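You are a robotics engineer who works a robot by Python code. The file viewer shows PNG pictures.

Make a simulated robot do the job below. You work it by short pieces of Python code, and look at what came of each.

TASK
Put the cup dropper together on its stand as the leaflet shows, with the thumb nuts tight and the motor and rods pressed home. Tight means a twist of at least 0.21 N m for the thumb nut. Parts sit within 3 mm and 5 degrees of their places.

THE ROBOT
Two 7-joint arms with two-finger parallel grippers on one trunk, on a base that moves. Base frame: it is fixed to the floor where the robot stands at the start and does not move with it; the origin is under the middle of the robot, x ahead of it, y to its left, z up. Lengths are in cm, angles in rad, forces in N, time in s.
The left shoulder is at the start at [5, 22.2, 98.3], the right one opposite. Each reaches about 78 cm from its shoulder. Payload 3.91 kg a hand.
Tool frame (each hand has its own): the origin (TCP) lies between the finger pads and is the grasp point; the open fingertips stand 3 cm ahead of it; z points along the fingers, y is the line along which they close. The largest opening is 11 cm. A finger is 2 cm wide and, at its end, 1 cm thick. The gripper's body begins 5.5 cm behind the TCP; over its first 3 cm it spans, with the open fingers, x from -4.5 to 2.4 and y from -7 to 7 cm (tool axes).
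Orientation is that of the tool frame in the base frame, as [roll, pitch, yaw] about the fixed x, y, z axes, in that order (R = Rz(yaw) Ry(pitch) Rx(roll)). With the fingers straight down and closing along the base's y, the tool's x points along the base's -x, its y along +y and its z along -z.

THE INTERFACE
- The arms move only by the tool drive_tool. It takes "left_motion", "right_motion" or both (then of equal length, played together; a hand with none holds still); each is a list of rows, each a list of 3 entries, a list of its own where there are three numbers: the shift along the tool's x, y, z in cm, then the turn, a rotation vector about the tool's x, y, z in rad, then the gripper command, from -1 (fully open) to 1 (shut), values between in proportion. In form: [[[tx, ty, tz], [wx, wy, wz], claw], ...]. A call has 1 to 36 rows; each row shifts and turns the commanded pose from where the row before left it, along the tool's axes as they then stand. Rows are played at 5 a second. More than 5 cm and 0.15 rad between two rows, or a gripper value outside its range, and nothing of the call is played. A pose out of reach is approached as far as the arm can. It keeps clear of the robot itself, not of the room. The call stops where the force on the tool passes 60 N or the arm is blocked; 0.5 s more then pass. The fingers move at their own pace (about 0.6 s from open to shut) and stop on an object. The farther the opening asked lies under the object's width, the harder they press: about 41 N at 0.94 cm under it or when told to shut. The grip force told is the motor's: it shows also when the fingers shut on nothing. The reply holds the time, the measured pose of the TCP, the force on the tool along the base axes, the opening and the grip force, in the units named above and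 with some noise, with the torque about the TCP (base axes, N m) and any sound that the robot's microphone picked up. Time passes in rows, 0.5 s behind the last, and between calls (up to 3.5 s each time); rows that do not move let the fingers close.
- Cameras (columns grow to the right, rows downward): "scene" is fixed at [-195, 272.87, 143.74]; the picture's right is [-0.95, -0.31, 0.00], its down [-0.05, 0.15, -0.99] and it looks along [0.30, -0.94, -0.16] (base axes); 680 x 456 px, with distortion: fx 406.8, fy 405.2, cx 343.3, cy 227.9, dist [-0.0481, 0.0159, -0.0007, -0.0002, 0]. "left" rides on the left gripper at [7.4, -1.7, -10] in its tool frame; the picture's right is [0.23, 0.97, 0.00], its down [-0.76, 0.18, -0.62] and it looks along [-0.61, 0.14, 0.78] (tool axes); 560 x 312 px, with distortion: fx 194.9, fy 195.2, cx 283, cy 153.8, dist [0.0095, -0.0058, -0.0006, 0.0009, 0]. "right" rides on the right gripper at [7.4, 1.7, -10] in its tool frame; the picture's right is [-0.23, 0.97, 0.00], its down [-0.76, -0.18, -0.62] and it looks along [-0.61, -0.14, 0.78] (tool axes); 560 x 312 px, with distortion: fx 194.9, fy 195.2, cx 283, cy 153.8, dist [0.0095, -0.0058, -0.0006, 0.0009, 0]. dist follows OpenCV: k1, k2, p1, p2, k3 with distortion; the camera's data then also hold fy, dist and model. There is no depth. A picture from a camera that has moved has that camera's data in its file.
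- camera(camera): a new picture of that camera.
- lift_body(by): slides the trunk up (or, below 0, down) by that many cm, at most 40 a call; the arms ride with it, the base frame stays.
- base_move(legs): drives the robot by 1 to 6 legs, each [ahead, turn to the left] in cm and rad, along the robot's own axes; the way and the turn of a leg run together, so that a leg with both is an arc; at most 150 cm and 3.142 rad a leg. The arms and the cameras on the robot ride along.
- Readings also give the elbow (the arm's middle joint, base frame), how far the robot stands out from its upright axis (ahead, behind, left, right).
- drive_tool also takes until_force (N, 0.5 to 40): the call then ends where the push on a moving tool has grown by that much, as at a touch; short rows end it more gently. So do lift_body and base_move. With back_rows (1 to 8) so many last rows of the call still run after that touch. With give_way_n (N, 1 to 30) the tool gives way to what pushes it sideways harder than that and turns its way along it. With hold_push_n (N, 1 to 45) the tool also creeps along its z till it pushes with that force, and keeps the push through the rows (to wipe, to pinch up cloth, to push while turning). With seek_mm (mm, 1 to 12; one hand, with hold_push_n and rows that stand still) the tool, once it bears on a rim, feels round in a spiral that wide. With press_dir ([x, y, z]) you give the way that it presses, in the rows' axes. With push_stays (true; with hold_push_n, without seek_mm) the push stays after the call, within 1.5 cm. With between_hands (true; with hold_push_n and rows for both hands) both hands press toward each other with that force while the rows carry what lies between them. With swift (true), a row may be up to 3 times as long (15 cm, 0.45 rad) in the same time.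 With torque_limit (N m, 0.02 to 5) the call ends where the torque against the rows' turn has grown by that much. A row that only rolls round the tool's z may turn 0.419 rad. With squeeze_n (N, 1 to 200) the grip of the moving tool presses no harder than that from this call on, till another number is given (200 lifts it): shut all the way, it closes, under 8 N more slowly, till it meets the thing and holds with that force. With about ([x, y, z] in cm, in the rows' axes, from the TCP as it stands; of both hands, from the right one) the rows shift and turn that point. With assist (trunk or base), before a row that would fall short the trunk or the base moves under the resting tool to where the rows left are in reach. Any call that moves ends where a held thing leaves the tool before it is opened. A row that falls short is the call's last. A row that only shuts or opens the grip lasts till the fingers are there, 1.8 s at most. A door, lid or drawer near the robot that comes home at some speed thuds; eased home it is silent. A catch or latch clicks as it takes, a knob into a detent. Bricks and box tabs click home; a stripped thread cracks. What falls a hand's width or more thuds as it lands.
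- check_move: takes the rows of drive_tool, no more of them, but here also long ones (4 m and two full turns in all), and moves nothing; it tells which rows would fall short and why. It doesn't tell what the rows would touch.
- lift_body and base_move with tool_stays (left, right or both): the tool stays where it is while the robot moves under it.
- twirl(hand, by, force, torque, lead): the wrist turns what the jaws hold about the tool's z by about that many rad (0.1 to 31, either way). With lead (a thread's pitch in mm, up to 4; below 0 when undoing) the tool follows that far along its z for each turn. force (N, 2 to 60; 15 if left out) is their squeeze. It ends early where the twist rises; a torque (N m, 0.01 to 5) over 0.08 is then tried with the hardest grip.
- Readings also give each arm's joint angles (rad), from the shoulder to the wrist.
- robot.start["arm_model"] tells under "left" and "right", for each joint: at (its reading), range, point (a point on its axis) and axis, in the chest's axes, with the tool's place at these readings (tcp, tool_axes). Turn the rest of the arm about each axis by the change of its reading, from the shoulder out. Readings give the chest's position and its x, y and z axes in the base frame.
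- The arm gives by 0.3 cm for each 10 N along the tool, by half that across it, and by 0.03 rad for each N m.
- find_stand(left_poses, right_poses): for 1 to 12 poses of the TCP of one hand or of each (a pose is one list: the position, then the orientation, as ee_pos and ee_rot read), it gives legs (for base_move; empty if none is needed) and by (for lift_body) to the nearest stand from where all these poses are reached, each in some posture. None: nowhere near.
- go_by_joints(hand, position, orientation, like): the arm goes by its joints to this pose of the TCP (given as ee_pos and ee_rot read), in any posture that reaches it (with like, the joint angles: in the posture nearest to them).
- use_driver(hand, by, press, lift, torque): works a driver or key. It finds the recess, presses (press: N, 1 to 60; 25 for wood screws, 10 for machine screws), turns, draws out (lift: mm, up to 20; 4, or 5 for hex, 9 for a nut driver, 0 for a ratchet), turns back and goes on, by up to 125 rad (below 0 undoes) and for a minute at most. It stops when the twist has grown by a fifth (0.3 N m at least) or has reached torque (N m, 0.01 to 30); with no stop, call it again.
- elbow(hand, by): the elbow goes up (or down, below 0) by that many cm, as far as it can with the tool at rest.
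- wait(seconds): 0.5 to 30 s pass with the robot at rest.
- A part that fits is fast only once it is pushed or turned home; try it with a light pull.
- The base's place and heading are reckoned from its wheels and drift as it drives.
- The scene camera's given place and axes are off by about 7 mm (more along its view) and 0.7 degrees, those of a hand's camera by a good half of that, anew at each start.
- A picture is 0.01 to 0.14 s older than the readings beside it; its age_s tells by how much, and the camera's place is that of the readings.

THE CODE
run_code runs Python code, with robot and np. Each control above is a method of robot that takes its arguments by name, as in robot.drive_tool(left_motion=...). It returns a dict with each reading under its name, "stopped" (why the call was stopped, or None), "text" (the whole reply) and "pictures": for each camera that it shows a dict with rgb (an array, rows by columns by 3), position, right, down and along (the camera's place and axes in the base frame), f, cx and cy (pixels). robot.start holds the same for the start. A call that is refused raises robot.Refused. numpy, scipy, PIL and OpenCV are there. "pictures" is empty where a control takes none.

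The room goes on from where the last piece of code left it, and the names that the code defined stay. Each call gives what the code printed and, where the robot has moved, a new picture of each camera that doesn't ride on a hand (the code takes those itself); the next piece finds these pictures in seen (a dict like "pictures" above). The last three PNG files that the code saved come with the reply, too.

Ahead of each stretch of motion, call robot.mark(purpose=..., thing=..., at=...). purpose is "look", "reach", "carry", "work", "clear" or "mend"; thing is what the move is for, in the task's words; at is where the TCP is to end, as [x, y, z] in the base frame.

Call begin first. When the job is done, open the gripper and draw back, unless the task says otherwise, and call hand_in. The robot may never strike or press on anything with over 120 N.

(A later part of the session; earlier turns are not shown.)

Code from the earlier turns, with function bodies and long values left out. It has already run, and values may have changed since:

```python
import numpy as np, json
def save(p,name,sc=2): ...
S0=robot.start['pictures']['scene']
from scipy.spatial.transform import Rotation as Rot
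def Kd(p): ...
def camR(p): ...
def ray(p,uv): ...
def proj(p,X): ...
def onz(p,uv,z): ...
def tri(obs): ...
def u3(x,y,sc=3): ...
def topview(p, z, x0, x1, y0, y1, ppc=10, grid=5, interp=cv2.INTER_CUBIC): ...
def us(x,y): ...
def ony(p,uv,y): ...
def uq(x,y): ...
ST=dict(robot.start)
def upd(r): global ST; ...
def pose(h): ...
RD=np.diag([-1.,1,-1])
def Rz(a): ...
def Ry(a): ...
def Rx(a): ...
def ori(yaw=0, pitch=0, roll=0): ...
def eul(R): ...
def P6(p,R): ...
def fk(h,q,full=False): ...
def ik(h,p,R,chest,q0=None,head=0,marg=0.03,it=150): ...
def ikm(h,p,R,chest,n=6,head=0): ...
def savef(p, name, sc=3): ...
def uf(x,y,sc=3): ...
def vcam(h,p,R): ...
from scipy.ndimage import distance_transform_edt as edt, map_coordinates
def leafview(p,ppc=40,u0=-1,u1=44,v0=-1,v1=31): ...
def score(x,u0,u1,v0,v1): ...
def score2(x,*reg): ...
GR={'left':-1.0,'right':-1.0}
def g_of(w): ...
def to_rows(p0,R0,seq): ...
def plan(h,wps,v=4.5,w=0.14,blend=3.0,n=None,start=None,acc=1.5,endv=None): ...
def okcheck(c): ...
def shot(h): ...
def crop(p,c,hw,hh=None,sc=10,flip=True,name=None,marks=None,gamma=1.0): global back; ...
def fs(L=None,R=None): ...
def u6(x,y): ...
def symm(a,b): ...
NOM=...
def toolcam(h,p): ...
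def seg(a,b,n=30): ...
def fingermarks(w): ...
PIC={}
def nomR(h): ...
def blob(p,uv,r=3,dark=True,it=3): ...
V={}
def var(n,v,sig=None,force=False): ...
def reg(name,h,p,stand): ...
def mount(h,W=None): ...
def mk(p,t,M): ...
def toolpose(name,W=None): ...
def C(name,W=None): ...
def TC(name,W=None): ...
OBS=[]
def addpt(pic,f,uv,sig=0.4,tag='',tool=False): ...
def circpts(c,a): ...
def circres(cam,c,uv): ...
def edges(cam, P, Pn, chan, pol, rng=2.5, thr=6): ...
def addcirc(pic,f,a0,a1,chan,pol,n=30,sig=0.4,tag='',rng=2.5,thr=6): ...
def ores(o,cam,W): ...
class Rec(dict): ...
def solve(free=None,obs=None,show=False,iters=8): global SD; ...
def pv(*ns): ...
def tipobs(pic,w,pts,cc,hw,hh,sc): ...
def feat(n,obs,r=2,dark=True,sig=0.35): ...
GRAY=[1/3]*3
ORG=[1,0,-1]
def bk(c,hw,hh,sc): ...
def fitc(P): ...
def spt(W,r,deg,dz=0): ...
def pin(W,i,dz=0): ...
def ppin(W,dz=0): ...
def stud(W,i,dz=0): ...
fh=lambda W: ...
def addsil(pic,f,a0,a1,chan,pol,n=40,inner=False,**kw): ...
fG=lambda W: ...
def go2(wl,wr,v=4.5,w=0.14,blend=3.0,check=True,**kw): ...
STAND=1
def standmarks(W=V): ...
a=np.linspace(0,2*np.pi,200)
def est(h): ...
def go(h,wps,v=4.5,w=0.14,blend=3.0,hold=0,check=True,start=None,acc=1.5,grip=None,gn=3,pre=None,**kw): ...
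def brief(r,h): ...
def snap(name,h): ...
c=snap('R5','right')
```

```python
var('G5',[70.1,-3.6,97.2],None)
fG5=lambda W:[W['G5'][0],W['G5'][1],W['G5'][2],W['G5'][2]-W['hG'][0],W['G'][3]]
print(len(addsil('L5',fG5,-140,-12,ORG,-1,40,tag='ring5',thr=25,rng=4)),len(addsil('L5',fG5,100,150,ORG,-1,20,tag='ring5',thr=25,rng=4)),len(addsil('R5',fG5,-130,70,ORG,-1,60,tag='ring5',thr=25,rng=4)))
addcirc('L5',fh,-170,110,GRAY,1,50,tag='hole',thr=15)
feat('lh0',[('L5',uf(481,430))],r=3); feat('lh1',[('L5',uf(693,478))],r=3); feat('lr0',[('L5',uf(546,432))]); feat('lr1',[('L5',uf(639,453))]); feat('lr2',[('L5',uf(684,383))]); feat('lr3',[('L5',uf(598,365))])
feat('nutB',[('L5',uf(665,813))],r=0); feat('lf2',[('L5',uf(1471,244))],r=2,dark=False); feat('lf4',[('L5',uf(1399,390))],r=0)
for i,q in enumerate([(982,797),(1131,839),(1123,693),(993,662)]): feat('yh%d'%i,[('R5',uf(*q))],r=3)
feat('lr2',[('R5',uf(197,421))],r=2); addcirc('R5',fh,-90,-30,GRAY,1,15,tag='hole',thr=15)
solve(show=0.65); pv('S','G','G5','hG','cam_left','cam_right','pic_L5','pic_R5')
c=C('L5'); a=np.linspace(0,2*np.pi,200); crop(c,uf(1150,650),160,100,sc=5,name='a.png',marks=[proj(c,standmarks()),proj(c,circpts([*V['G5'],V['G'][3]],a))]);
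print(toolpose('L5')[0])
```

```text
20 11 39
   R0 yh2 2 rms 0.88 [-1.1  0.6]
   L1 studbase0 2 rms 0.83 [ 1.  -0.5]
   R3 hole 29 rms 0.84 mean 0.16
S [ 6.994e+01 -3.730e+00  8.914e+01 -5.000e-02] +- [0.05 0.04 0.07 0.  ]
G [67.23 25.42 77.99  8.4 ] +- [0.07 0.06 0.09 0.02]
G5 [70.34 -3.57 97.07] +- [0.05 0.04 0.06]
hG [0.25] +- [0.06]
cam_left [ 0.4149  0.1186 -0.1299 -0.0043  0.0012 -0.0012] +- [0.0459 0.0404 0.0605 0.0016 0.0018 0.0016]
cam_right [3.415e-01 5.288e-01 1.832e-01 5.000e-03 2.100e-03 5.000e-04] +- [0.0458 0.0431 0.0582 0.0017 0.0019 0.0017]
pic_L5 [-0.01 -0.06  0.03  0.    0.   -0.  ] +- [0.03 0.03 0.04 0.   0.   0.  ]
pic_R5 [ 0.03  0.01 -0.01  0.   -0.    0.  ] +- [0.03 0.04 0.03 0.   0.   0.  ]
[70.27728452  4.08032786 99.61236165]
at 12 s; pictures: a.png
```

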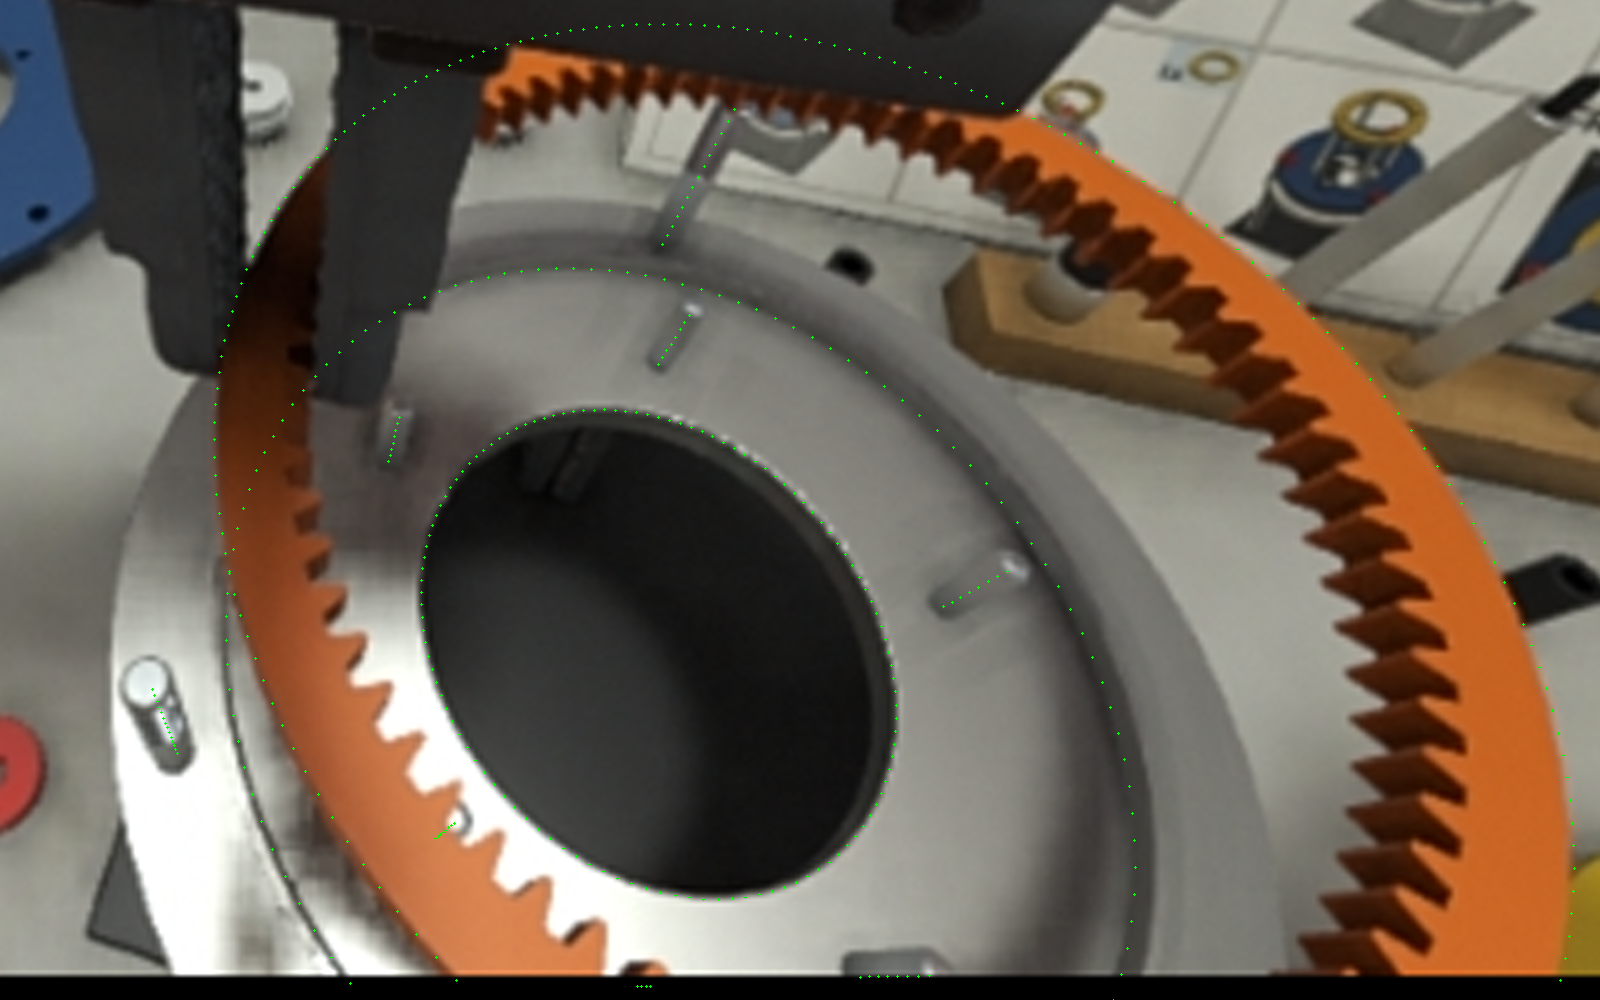

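```python
def edges(cam,P,Pn,chan,pol,rng=2.5,thr=6):
    q=proj(cam,P); t=np.gradient(q,axis=0); t/=np.linalg.norm(t,axis=1)[:,None]+1e-9; n=np.c_[t[:,1],-t[:,0]]
    n*=np.sign(((proj(cam,Pn)-q)*n).sum(1))[:,None]
    im=cam['rgb'].astype(float); g=chan(im) if callable(chan) else im@np.array(chan,float); s=np.arange(-rng-1,rng+1.01,0.1); out=[]
    for qi,ni in zip(q,n):
        pts=qi+s[:,None]*ni
        if pts.min()<0.5 or pts[:,0].max()>g.shape[1]-1.5 or pts[:,1].max()>g.shape[0]-1.5: continue
        val=map_coordinates(g,[pts[:,1],pts[:,0]],order=1); d=(val[10:]-val[:-10]); d=np.abs(d) if pol==0 else d*pol; ss=s[5:-5]
        i=d.argmax()
        if d[i]<thr or i<3 or i>len(d)-4: continue
        w=np.clip(d-0.5*d[i],0,None)*(np.abs(ss-ss[i])<1.3); out.append(qi+ni*(w@ss/w.sum()))
    return np.array(out).reshape(-1,2)
def drop(f): OBS[:]=[o for o in OBS if not f(o)]
drop(lambda o:o['tag']=='ring5' and o['pic']=='R5'); drop(lambda o:o['tag']=='hole' and o['pic']=='R3')
V['hG'][0]=0.8; solve()
BCH=[0,0,1]
top5=lambda W:[*W['G5'],W['G'][3]]; bot5=lambda W:[W['G5'][0],W['G5'][1],W['G5'][2]-W['hG'][0],W['G'][3]]
u1=addcirc('R5',top5,-40,70,ORG,-1,40,tag='ring5',thr=25,rng=3); u2=addcirc('R5',top5,-150,-70,[1,0,0],-1,30,tag='ring5',thr=15,rng=3); u3_=addcirc('R5',bot5,-150,-75,BCH,1,30,tag='ring5',thr=15,rng=4)
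addcirc('R3',fh,-90,-30,GRAY,1,15,tag='hole',thr=15); addcirc('R3',fh,60,170,GRAY,1,20,tag='hole',thr=10,rng=1.5)
solve(show=0.65); pv('S','G','G5','hG','cam_left','cam_right','pic_L5','pic_R5')
c=C('R5'); crop(c,uf(240,590),90,100,sc=6,name='a.png',marks=[proj(c,circpts(top5(V),a)),proj(c,circpts(bot5(V),a)),(np.vstack([u1,u2,u3_]),(0,0,255))]);
print(toolpose('L5')[0])
```

```text
R0 yh2 2 rms 0.87 [-1.1  0.6]
   L0 pc2 2 rms 0.68 [-0.9 -0.1]
   L1 studbase0 2 rms 0.81 [ 1.  -0.6]
S [ 6.992e+01 -3.760e+00  8.914e+01 -5.000e-02] +- [0.05 0.03 0.07 0.  ]
G [67.26 25.42 77.92  8.4 ] +- [0.07 0.06 0.09 0.02]
G5 [70.34 -3.66 97.01] +- [0.05 0.04 0.06]
hG [0.6] +- [0.08]
cam_left [ 4.267e-01  1.166e-01 -1.057e-01 -3.900e-03  4.000e-04 -2.000e-04] +- [0.0449 0.0411 0.0606 0.0015 0.0018 0.0016]
cam_right [0.307  0.5911 0.1537 0.0072 0.0039 0.0027] +- [0.0428 0.0404 0.0569 0.0015 0.0016 0.0016]
pic_L5 [-0.02 -0.09  0.01 -0.    0.   -0.  ] +- [0.03 0.03 0.04 0.   0.   0.  ]
pic_R5 [ 0.04  0.04 -0.   -0.   -0.   -0.  ] +- [0.03 0.03 0.03 0.   0.   0.  ]
[70.26784152  4.04607374 99.58997985]
at 12 s; pictures: a.png
```

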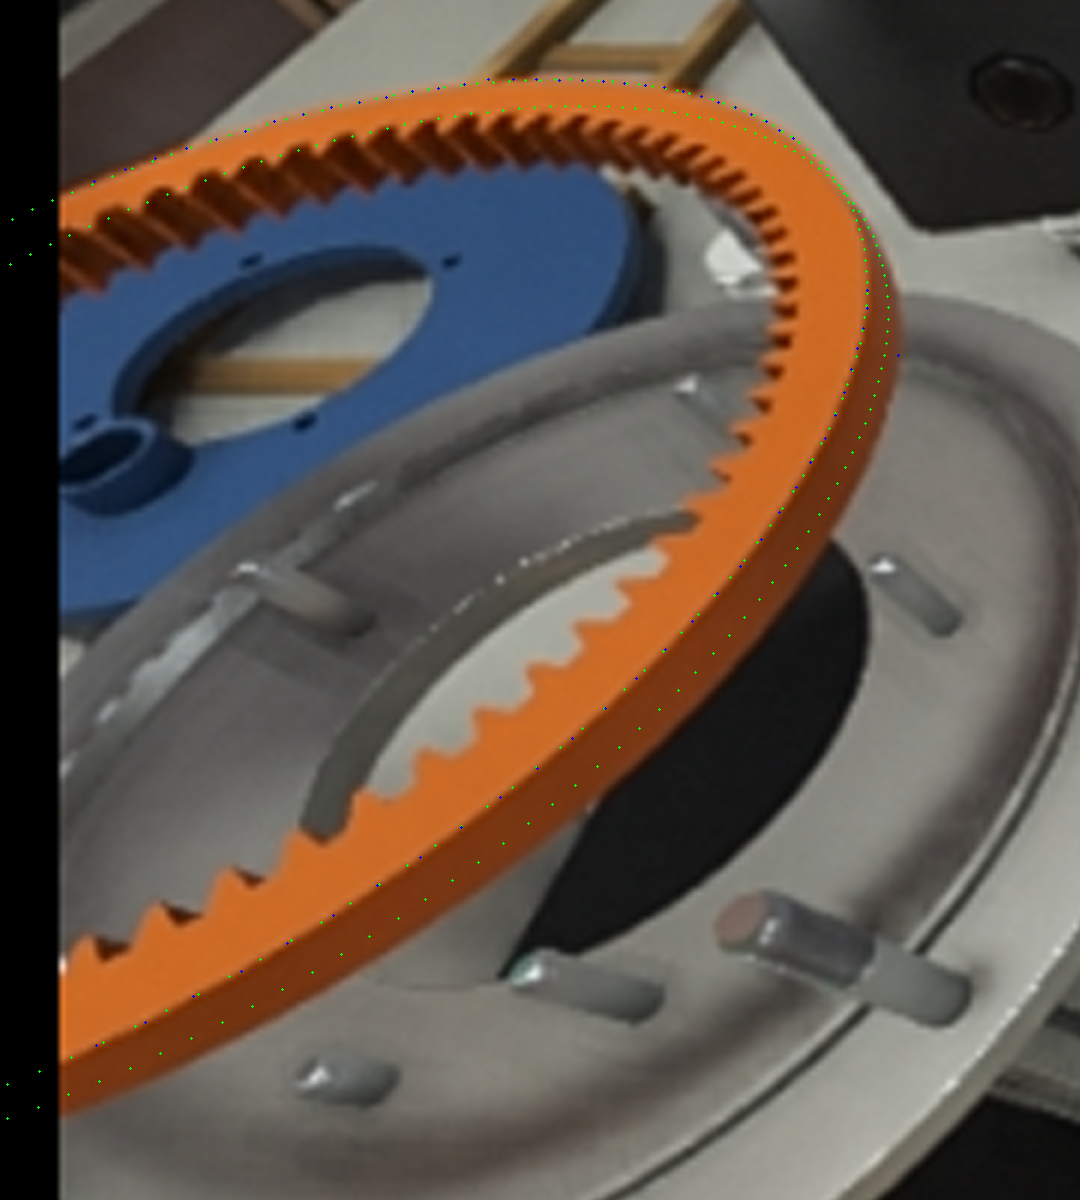

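```python
def uses(o,n):
    W=Rec(V); W2=dict(V); W2[n]=V[n]+.1
    return o['k']=='c' and not np.allclose(o['f'](V),o['f'](W2))
drop(lambda o:uses(o,'hG')); var('hG',1.0,0.3,force=True)
u3_=addcirc('R5',bot5,-150,-75,ORG,-1,30,tag='ring5b',thr=12,rng=2.5)
solve(show=0.65); pv('S','G','G5','hG','cam_left','cam_right','pic_L5','pic_R5')
pt,Rt=toolpose('L5'); print(pt,V['G5']-pt)
# lip radius / height from the right picture
c=C('R3'); b=bk(uf(300,650),100,100,7)
for z in(0,0.2,0.3,0.4): 
    P=onz(c,np.array([b(*q) for q in[(1203,520),(1160,750),(1075,880),(850,1125),(600,1295)]]),V['S'][2]+z); print(z,np.round(np.linalg.norm(P[:,:2]-V['S'][:2],axis=1),2))
```

```text
R0 yh2 2 rms 0.84 [-1.   0.6]
   L0 pc2 2 rms 0.66 [-0.9 -0.1]
   R1 studbase0 2 rms 0.65 [-0.1 -0.9]
   L1 studbase0 2 rms 0.82 [ 1.  -0.6]
S [ 6.993e+01 -3.750e+00  8.912e+01 -5.000e-02] +- [0.05 0.04 0.07 0.  ]
G [67.27 25.39 77.91  8.41] +- [0.07 0.06 0.09 0.03]
G5 [70.35 -3.66 96.99] +- [0.06 0.05 0.06]
hG [0.99] +- [0.02]
cam_left [ 4.285e-01  1.342e-01 -1.004e-01 -3.500e-03  2.000e-04  1.000e-04] +- [0.0454 0.0427 0.0605 0.0016 0.0019 0.0016]
cam_right [0.3077 0.5847 0.1585 0.007  0.0038 0.0028] +- [0.0442 0.0422 0.0566 0.0016 0.0017 0.0017]
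pic_L5 [-0.02 -0.08  0.02 -0.    0.   -0.  ] +- [0.03 0.03 0.04 0.   0.   0.  ]
pic_R5 [ 0.04  0.03 -0.01 -0.   -0.    0.  ] +- [0.03 0.04 0.04 0.   0.   0.  ]
[70.26497089  4.06356477 99.59782913] [ 0.08619238 -7.71880277 -2.6093884 ]
0 [8.71 8.82 8.68 8.75 8.85]
0.2 [8.78 8.94 8.8  8.87 8.93]
0.3 [8.81 9.   8.87 8.92 8.97]
0.4 [8.85 9.05 8.93 8.98 9.01]
at 12 s; pictures: none, as the robot has not moved
```

```python
def rel(h,d,R=None,**kw):
    p,R0=est(h); return go(h,[(p+np.array(d),R if R is not None else R0)],start=(p,R0),**kw)
p,R=est('left'); d=np.r_[V['S'][:2]-V['G5'][:2],0]
r=go('left',[(p+d+[0,0,-1.5],R),(p+d+[0,0,-6.3],R)],v=2,blend=1,start=(p,R))
c=snap('L6','left'); c2=snap('R6','right')
var('G6',V['G5']+d+[0,0,-6.3]); top6=lambda W:[*W['G6'],W['G'][3]]
addcirc('L6',top6,-130,-15,ORG,-1,40,tag='ring6',thr=25,rng=4); addcirc('L6',top6,105,150,ORG,-1,20,tag='ring6',thr=25,rng=4)
addcirc('R6',top6,-40,70,ORG,-1,40,tag='ring6',thr=25,rng=3); addcirc('R6',top6,-160,-70,[1,0,0],-1,30,tag='ring6',thr=15,rng=2.5)
addcirc('L6',fh,-170,170,GRAY,1,50,tag='hole',thr=15); addcirc('R6',fh,-80,-30,GRAY,1,15,tag='hole',thr=15)
for i,q in enumerate([(982,797),(1131,839),(1123,693),(993,662)]): feat('yh%d'%i,[('R6',uf(*q))],r=3)
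solve(show=0.7); pv('S','G6','pic_L6','pic_R6'); print(toolpose('L6')[0])
c=C('L6'); crop(c,uf(1150,650),160,100,sc=5,name='a.png',marks=[proj(c,standmarks()),proj(c,circpts(top6(V),a))]);
c=C('R6'); crop(c,uf(300,690),100,85,sc=7,name='b.png');
```

```text
left t 13.9 pos [69.86  3.88 93.31] ypr [-0.   0.1  0.1] F [0.6, 0.2, -0.8] T [0.08, -0.02, 0.01] w 1.31 gf 41.2 stopped: None
   q [2.238, 0.363, -1.873, 1.789, -0.97, 1.424, -1.861] elbow [60.11, 30.94, 115.51] chest [32.46, -0.22, 98.27]
   R0 yh2 2 rms 0.85 [-1.1  0.6]
   L1 studbase0 2 rms 0.80 [ 1.  -0.6]
S [ 6.990e+01 -3.770e+00  8.914e+01 -5.000e-02] +- [0.04 0.03 0.06 0.  ]
G6 [69.99 -3.7  90.67] +- [0.05 0.03 0.07]
pic_L6 [ 0.05  0.05 -0.02  0.    0.    0.  ] +- [0.03 0.03 0.03 0.   0.   0.  ]
pic_R6 [ 0.03  0.01 -0.   -0.   -0.   -0.  ] +- [0.03 0.03 0.03 0.   0.   0.  ]
[69.8740254   3.93601478 93.30319805]
at 14 s; pictures: scene, a.png, b.png
```

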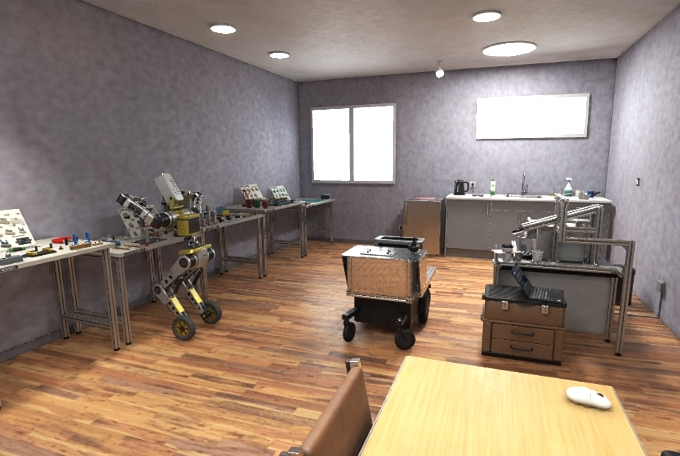

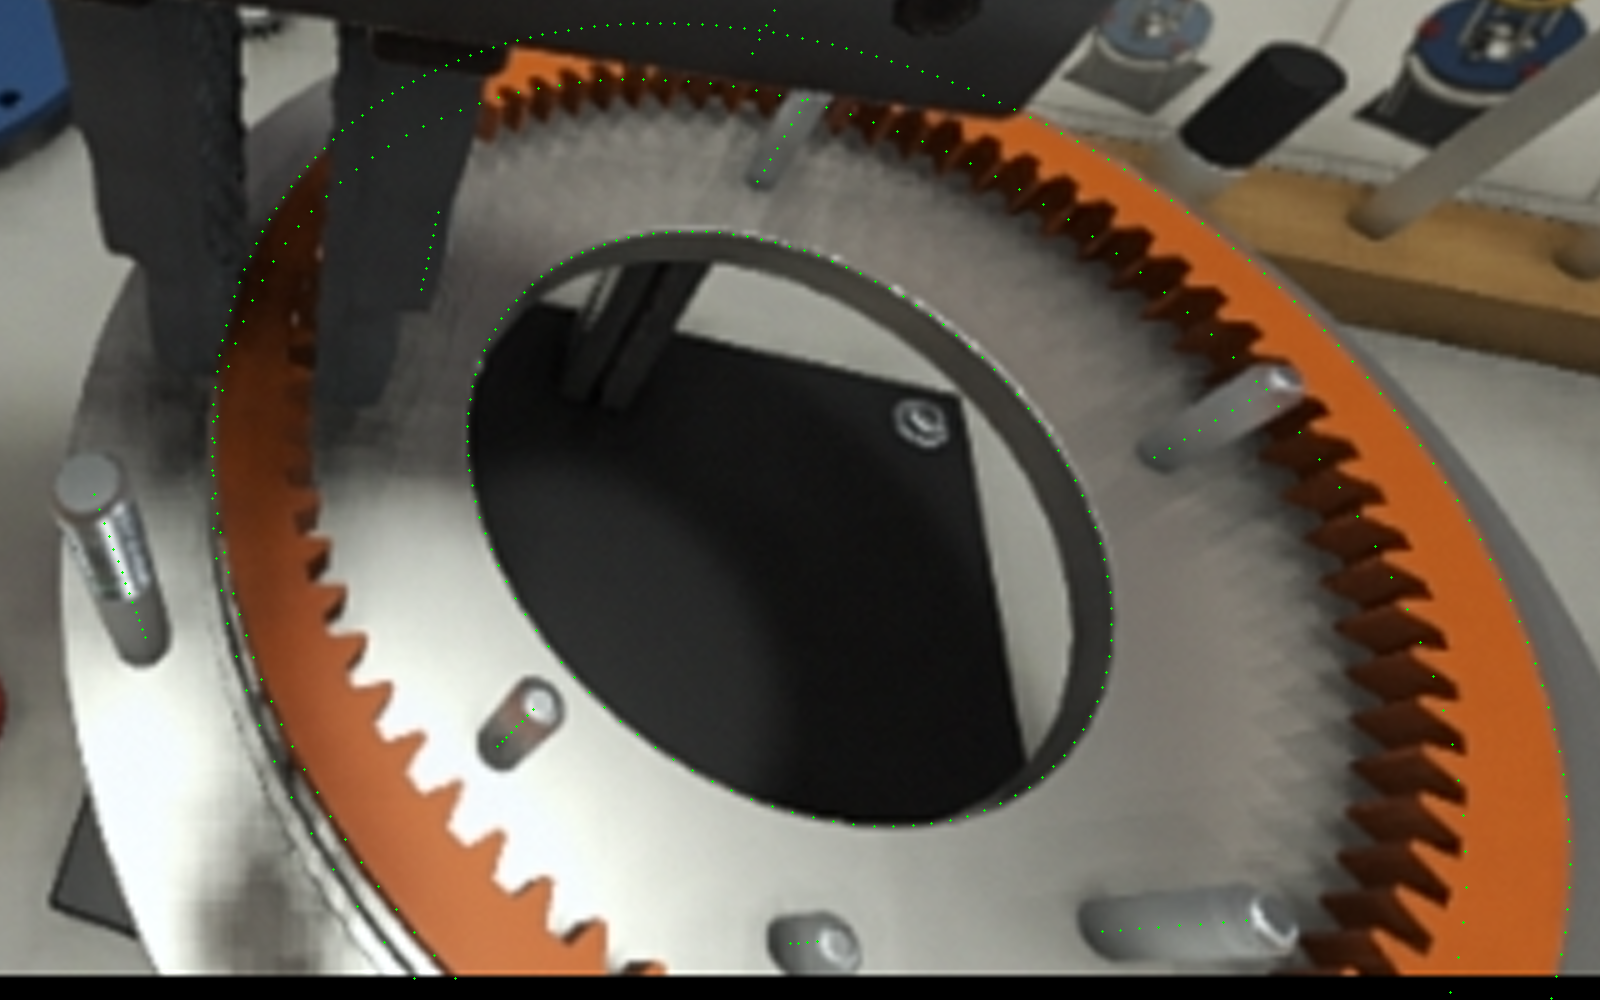

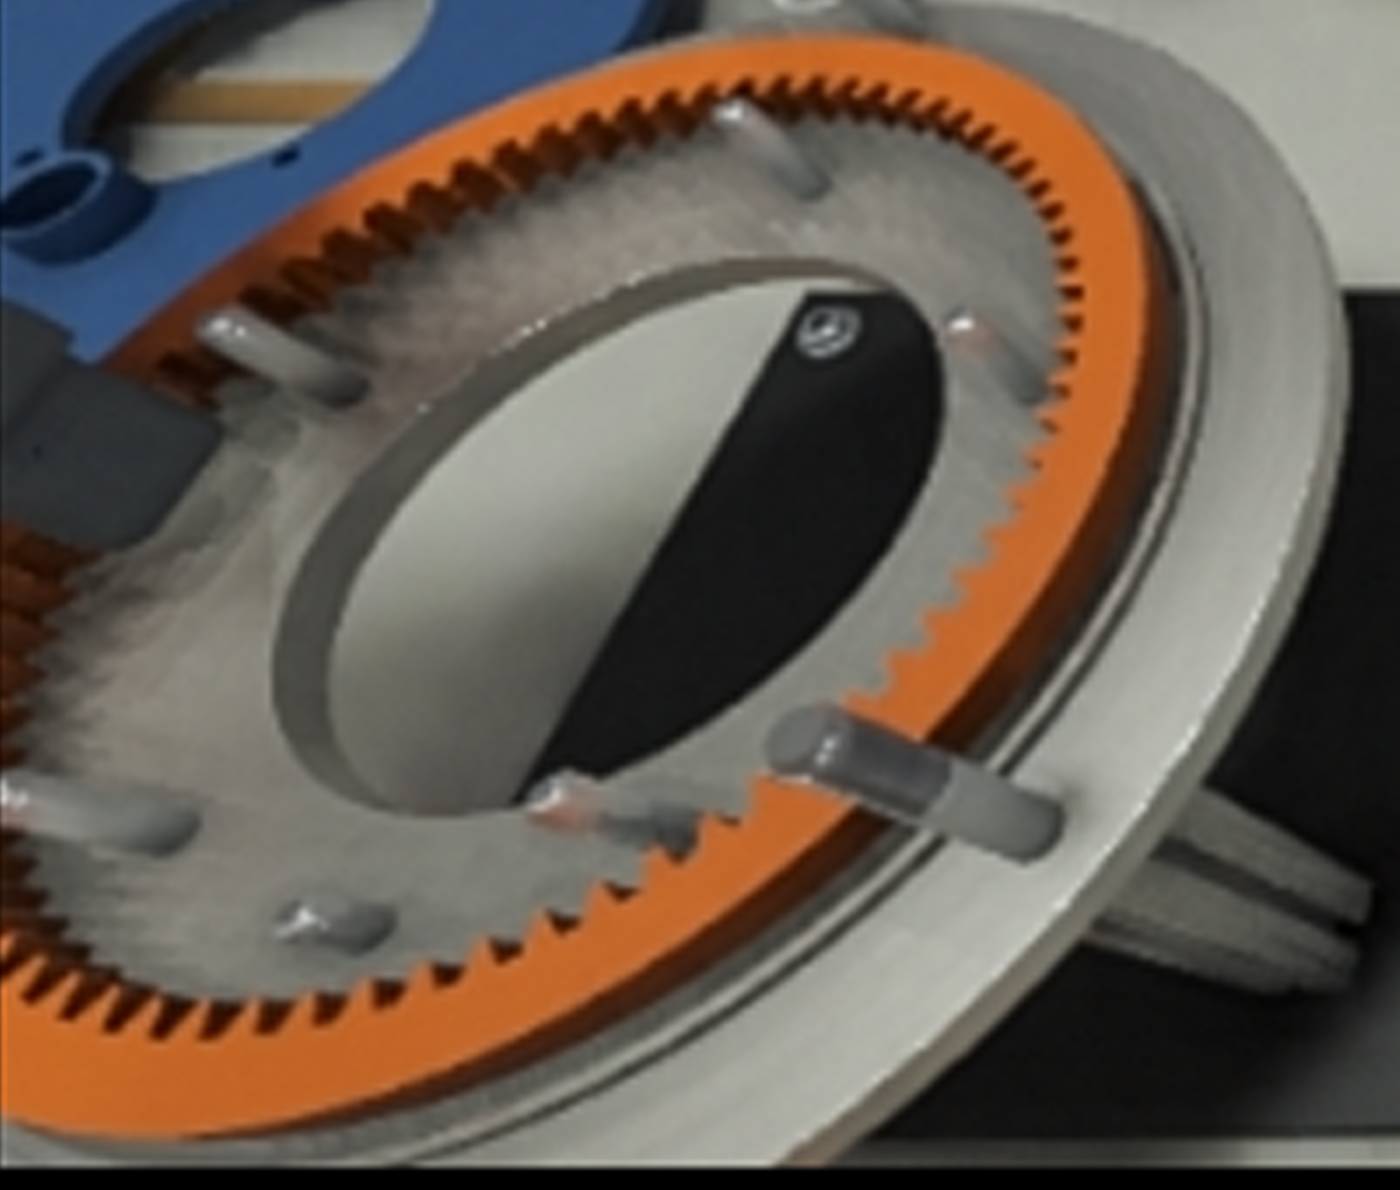

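```python
b=bk(uf(1150,650),160,100,5)
drop(lambda o:o['tag'].startswith(('pintop','studtop','pptop')))
for i,q in {2:(539,703),3:(1273,918),4:(1282,380)}.items(): addpt('L6',lambda W,i=i:pin(W,i,W['hpin'][0]),b(*q),0.5,'pintop%d'%i)
for i,q in {2:(501,747),3:(1106,929),4:(1160,452),0:(762,178)}.items(): addpt('L6',lambda W,i=i:pin(W,i),b(*q),0.7,'pinbase%d'%i)
addpt('L6',lambda W:ppin(W,W['hpp'][0]),b(834,943),0.5,'pptop'); addpt('L6',lambda W:ppin(W),b(796,942),0.7,'pp')
addpt('L6',lambda W:stud(W,1,W['hstud'][0]),b(88,483),0.5,'studtop1'); addpt('L6',lambda W:stud(W,1),b(145,638),0.7,'studbase1')
b=bk(uf(1150,650),160,100,5); addpt('L5',lambda W:stud(W,1,W['hstud'][0]),b(146,679),0.5,'studtop1')
b=bk(uf(240,590),90,100,6); addpt('R5',lambda W:stud(W,2,W['hstud'][0]),b(740,926),0.5,'studtop2')
b=bk(uf(300,650),100,100,7); addpt('R3',lambda W:stud(W,2),b(1030,1022),0.7,'studbase2'); addpt('R3',lambda W:stud(W,0),b(905,233),0.7,'studbase0'); addpt('R3',lambda W:ppin(W),b(367,1122),0.7,'pp')
for i,q in {0:(817,382),1:(347,585),2:(172,1028),3:(680,1027),4:(1034,585)}.items(): addpt('R3',lambda W,i=i:pin(W,i),b(*q),0.7,'pinbase%d'%i)
solve(show=0.8); pv('S','G6','rpin','rpp','rstud','hpin','hpp','hstud')
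d=np.r_[V['S'][:2]-V['G6'][:2],0]; print(d)
p,R=est('left')
r=go('left',[(p+d+[0,0,-0.15],R),(p+d+[0,0,-0.7],R)],v=0.25,blend=0.05,start=(p,R),until_force=5,acc=0.5)
c=snap('L7','left'); c2=snap('R7','right')
crop(c,uf(1150,650),160,100,sc=5,name='a.png'); crop(c2,uf(300,690),100,85,sc=7,name='b.png');
```

```text
R0 yh2 2 rms 0.85 [-1.1  0.6]
   L6 pinbase4 2 rms 0.89 [ 0.9 -0.9]
   R3 studbase2 2 rms 0.94 [-0.8 -1. ]
S [ 6.990e+01 -3.770e+00  8.915e+01 -5.000e-02] +- [0.04 0.03 0.06 0.  ]
G6 [69.99 -3.69 90.67] +- [0.05 0.03 0.06]
rpin [6.02] +- [0.02]
rpp [5.99] +- [0.02]
rstud [9.72] +- [0.02]
hpin [2.46] +- [0.03]
hpp [1.09] +- [0.07]
hstud [5.32] +- [0.06]
[-0.09116393 -0.08362788  0.        ]
left t 15.4 pos [69.75  3.97 92.77] ypr [-0.   0.1 -0. ] F [-0.4, -0.2, 0.4] T [0.09, 0.0, -0.02] w 1.31 gf 41.3 stopped: stopped in row 4 (left hand): the force on the tool changed by as much as was asked; the commanded pose now lies on the row's line, as far along as the tool got
   q [2.231, 0.363, -1.873, 1.796, -0.977, 1.415, -1.852] elbow [60.43, 30.76, 114.99] chest [32.46, -0.23, 98.27]
   >> stopped in row 4 (left hand): the force on the tool changed by as much as was asked; the commanded pose now lies on the row's line, as far along as the tool got
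at 15 s; pictures: scene, a.png, b.png
```

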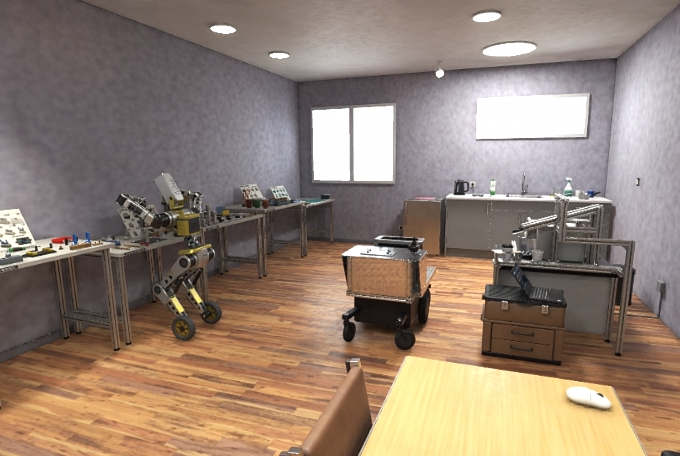

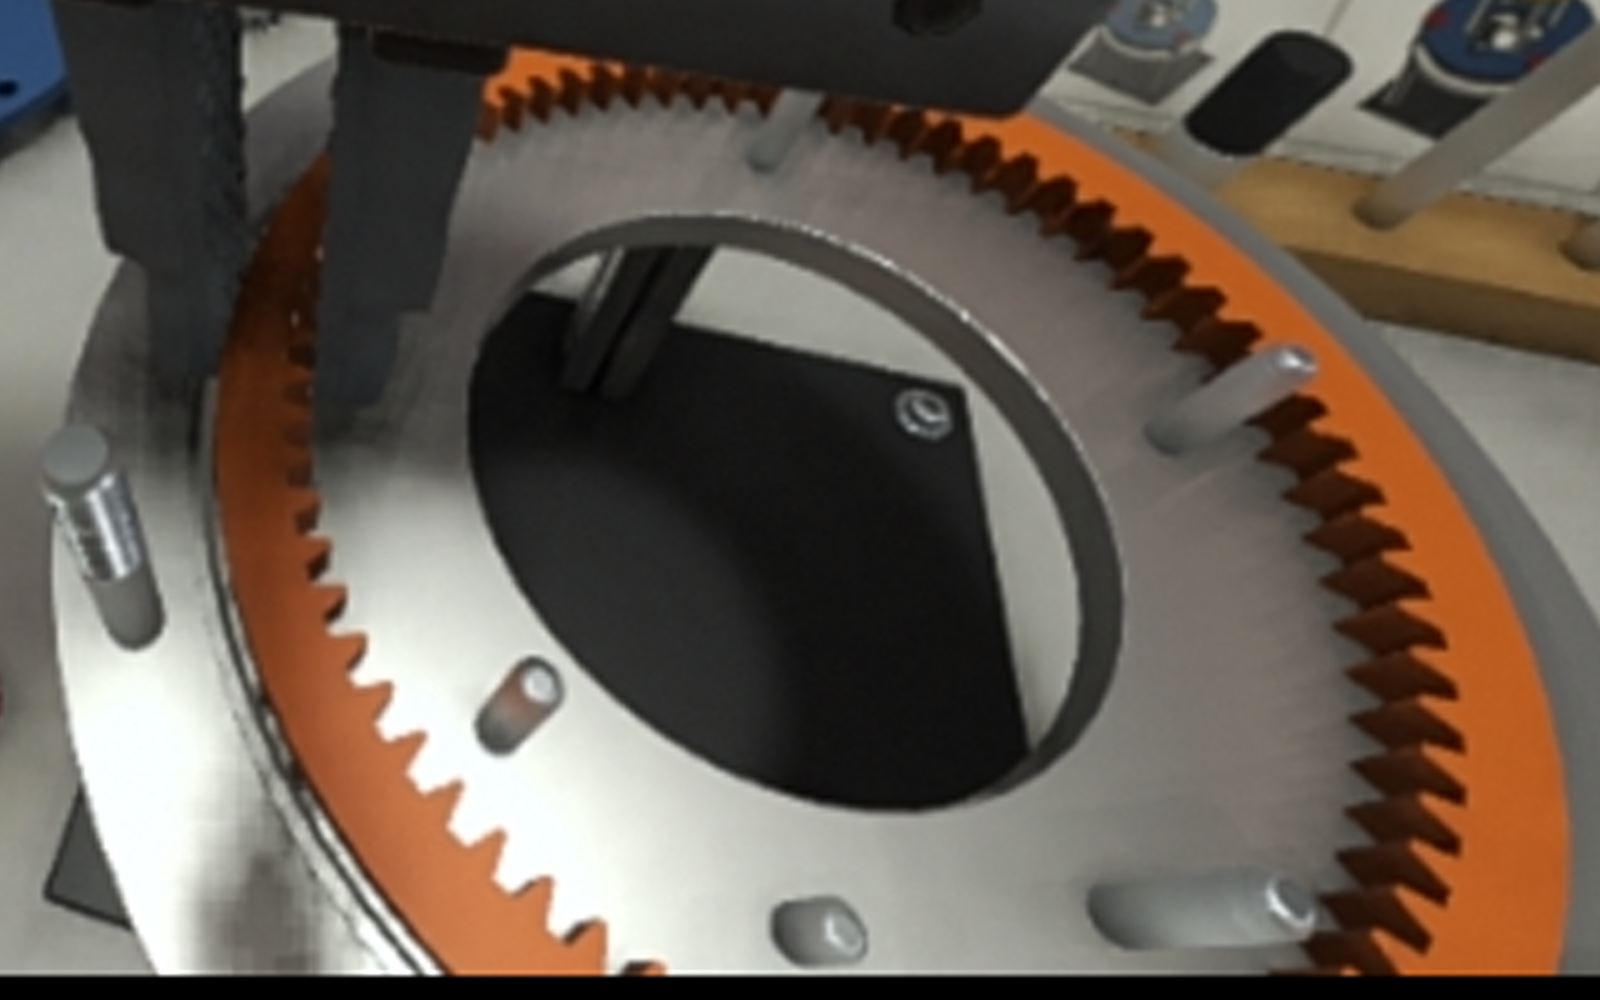

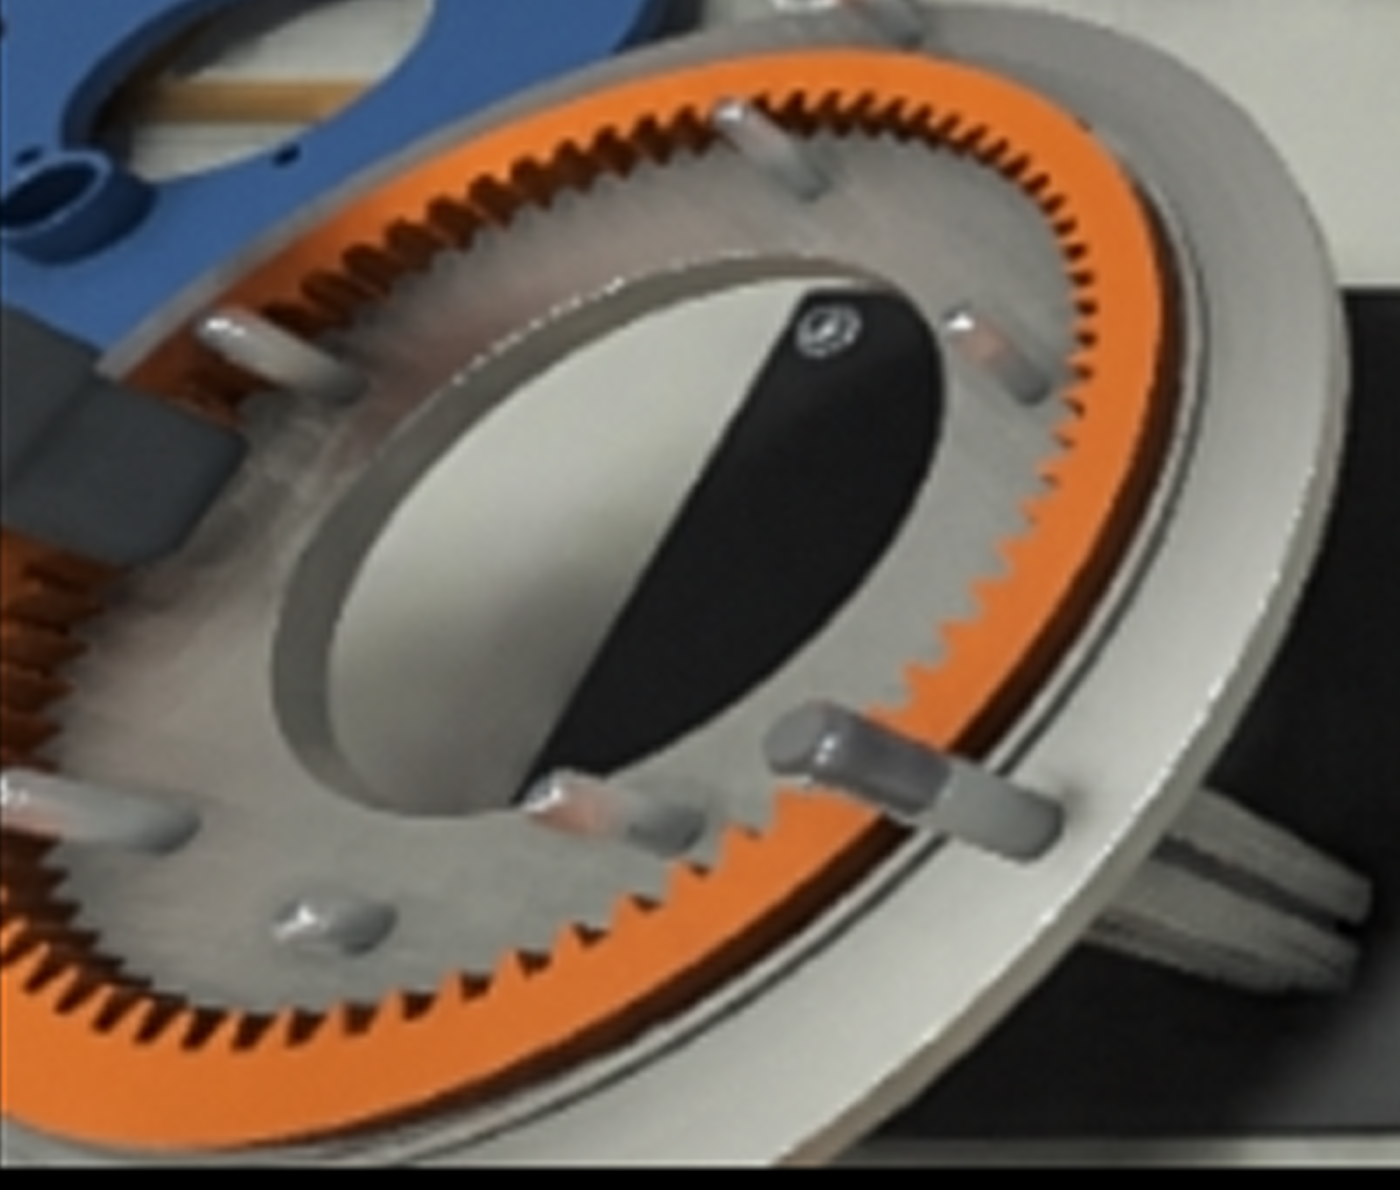

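```python
def simrows(h,poses,base,dz=0):
    x,y,hd=ST['robot x, y, heading']; Rr=Rz(np.degrees(hd)-base[2]); seq=[]
    for p,R in poses: seq.append((Rr@(np.array(p,float)-[base[0],base[1],dz])+[x,y,0],Rr@R,0))
    p0,R0=pose(h); return to_rows(p0,R0,seq)
def tcp_for(pt,R,d=2.4): return np.array(pt,float)-d*R[:,2]
up=np.array([0,0,1.])
def test(base,tilt,yp=-25,dz=0,verbose=False):
    out=[]
    x,y,hd=ST['robot x, y, heading']
    for nm,pk,yk,pl,ypl in(('E',[115.5,-2,77.9],-25,pin(V,3,1.9),yp),('C',[112.2,7.8,77.9],-12,pin(V,2,1.9),yp),('B',[104.7,8.6,77.9],-12,pin(V,1,1.9),yp),('pinion',[118,14,77.9],-8,ppin(V,1.9),-90),('pinion+',[118,14,77.9],-8,ppin(V,1.9),90),('spacer',[108.8,.6,77.9],-20,stud(V,1,2),yp)):
        Rk=ori(yk,tilt); Rp=ori(ypl,tilt); a=tcp_for(pk,Rk); b=tcp_for(pl,Rp)
        poses=[(np.array([88,8,98.]),Rk),(a+4*up,Rk),(a,Rk),(a+4*up,Rk),(np.array([86,4,98.]),ori((yk+ypl)/2,tilt)),(b+5*up,Rp),(b,Rp)]
        rows=simrows('left',poses,base,dz); c=robot.check_move(left_motion=rows)
        out.append(nm+(':ok' if okcheck(c) else ':X '+c['text'][:230].replace('\n',' ')))
    return out
for base,tilt in(((44,3,-28),12),((42,3,-28),18)):
    print(base,tilt); [print('   ',o) for o in test(base,tilt)]
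```

```text
(44, 3, -28) 12
    E:X left hand would fall short: row 6, 7 (row 6: the arm would meet the robot's body; short by 2.0 cm and 0.0 rad; the last pose is in reach with the trunk moved by 5.0 cm; with assist the robot looks for a place from which the rows a
    C:X left hand would fall short: row 6, 7 (row 6: the arm would meet the robot's body; short by 2.5 cm and 0.017 rad; no clear posture reaches the last pose from here; it does with the base -10.0 cm ahead and 0.0 to the left; it does w
    B:ok
    pinion:ok
    pinion+:ok
    spacer:X left hand would fall short: row 7 (row 7: joint 4 at its end (1 is at the shoulder); short by 2.9 cm and 0.0 rad; the last pose is in reach with the trunk moved by -5.0 cm; with assist the robot looks for a place from which the ro
(42, 3, -28) 18
    E:X left hand would fall short: row 6, 7 (row 6: the arm would meet the robot's body; short by 1.1 cm and 0.0 rad; another posture of the arm reaches the last pose; with assist the robot looks for a place from which the rows are in re
    C:X left hand would fall short: row 6, 7 (row 6: the arm would meet the robot's body; short by 2.1 cm and 0.017 rad; no clear posture reaches the last pose from here; it does with the base -10.0 cm ahead and 0.0 to the left; it does w
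    B:ok
    pinion:ok
    pinion+:ok
    spacer:X left hand would fall short: row 7 (row 7: joint 4 at its end (1 is at the shoulder); short by 4.1 cm and 0.0 rad; the last pose is in reach with the trunk moved by -5.0 cm; with assist the robot looks for a place from which the ro
at 15 s; pictures: scene
```

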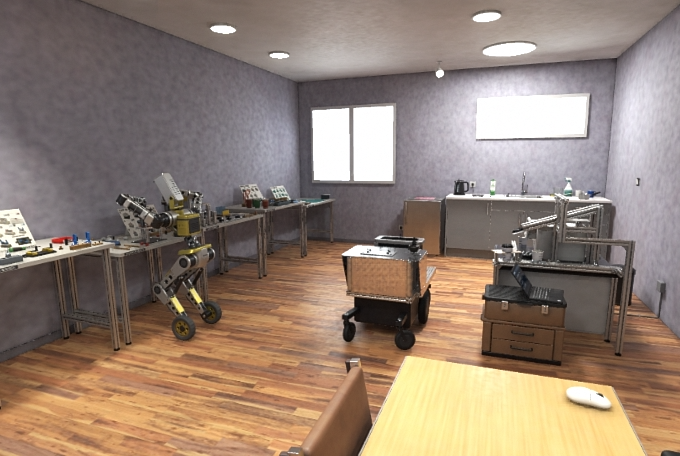

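```python
feat('camA',[('L1',uf(955,523)),('L5',uf(822,402))],r=2); solve(); pv('camA','camB','camC','camD')
A=V['camA']; Rk=ori(-10,8)
p,R=est('left')
robot.mark(purpose='clear',thing='ring gear',at=(p+[0,0,7]).tolist())
o=g_of(2.2); GR['left']=o
tgt=tcp_for([A[0],A[1],78.5+3.5],Rk,3.0)
robot.mark(purpose='reach',thing='cam gear',at=tcp_for([A[0],A[1],77.3],Rk,3.0).tolist())
r=go('left',[(p+[0,0,3.5],R,o),(p+[3,1.5,7],R,g_of(3)),([88,9.5,97],Rk,g_of(5.5)),(tgt+[0,0,4],Rk),(tgt,Rk)],pre=[[[0,0,0],[0,0,0],o]]*2,start=(p,R),blend=2.5)
c=snap('L8','left'); savef(c,'l.png'); c2=snap('R8','right'); crop(c2,uf(300,690),100,85,sc=7,name='b.png');
crop(c,proj(c,[A[0],A[1],77.5]),35,30,sc=16,name='a.png',marks=[proj(c,circpts([*A,1.75],a))]);
```

```text
camA [92.82 10.27 79.06] +- [0.28 0.09 0.33]
camB [104.59   8.53  78.29] +- [0.16 0.11 0.19]
camC [112.1    7.67  78.31] +- [0.2  0.12 0.21]
camD [95.81 -1.09 78.49] +- [0.14 0.1  0.13]
left t 18.4 pos [92.4  10.24 85.26] ypr [-9.7  7.8 -0. ] F [0.7, -0.3, 0.5] T [0.01, -0.01, -0.01] w 5.55 gf 0.0 stopped: None
   q [1.861, 0.216, -1.965, 0.946, -1.213, 1.36, -2.649] elbow [65.95, 26.56, 105.81] chest [32.38, -0.11, 98.13]
at 18 s; pictures: scene, l.png, b.png, a.png
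```

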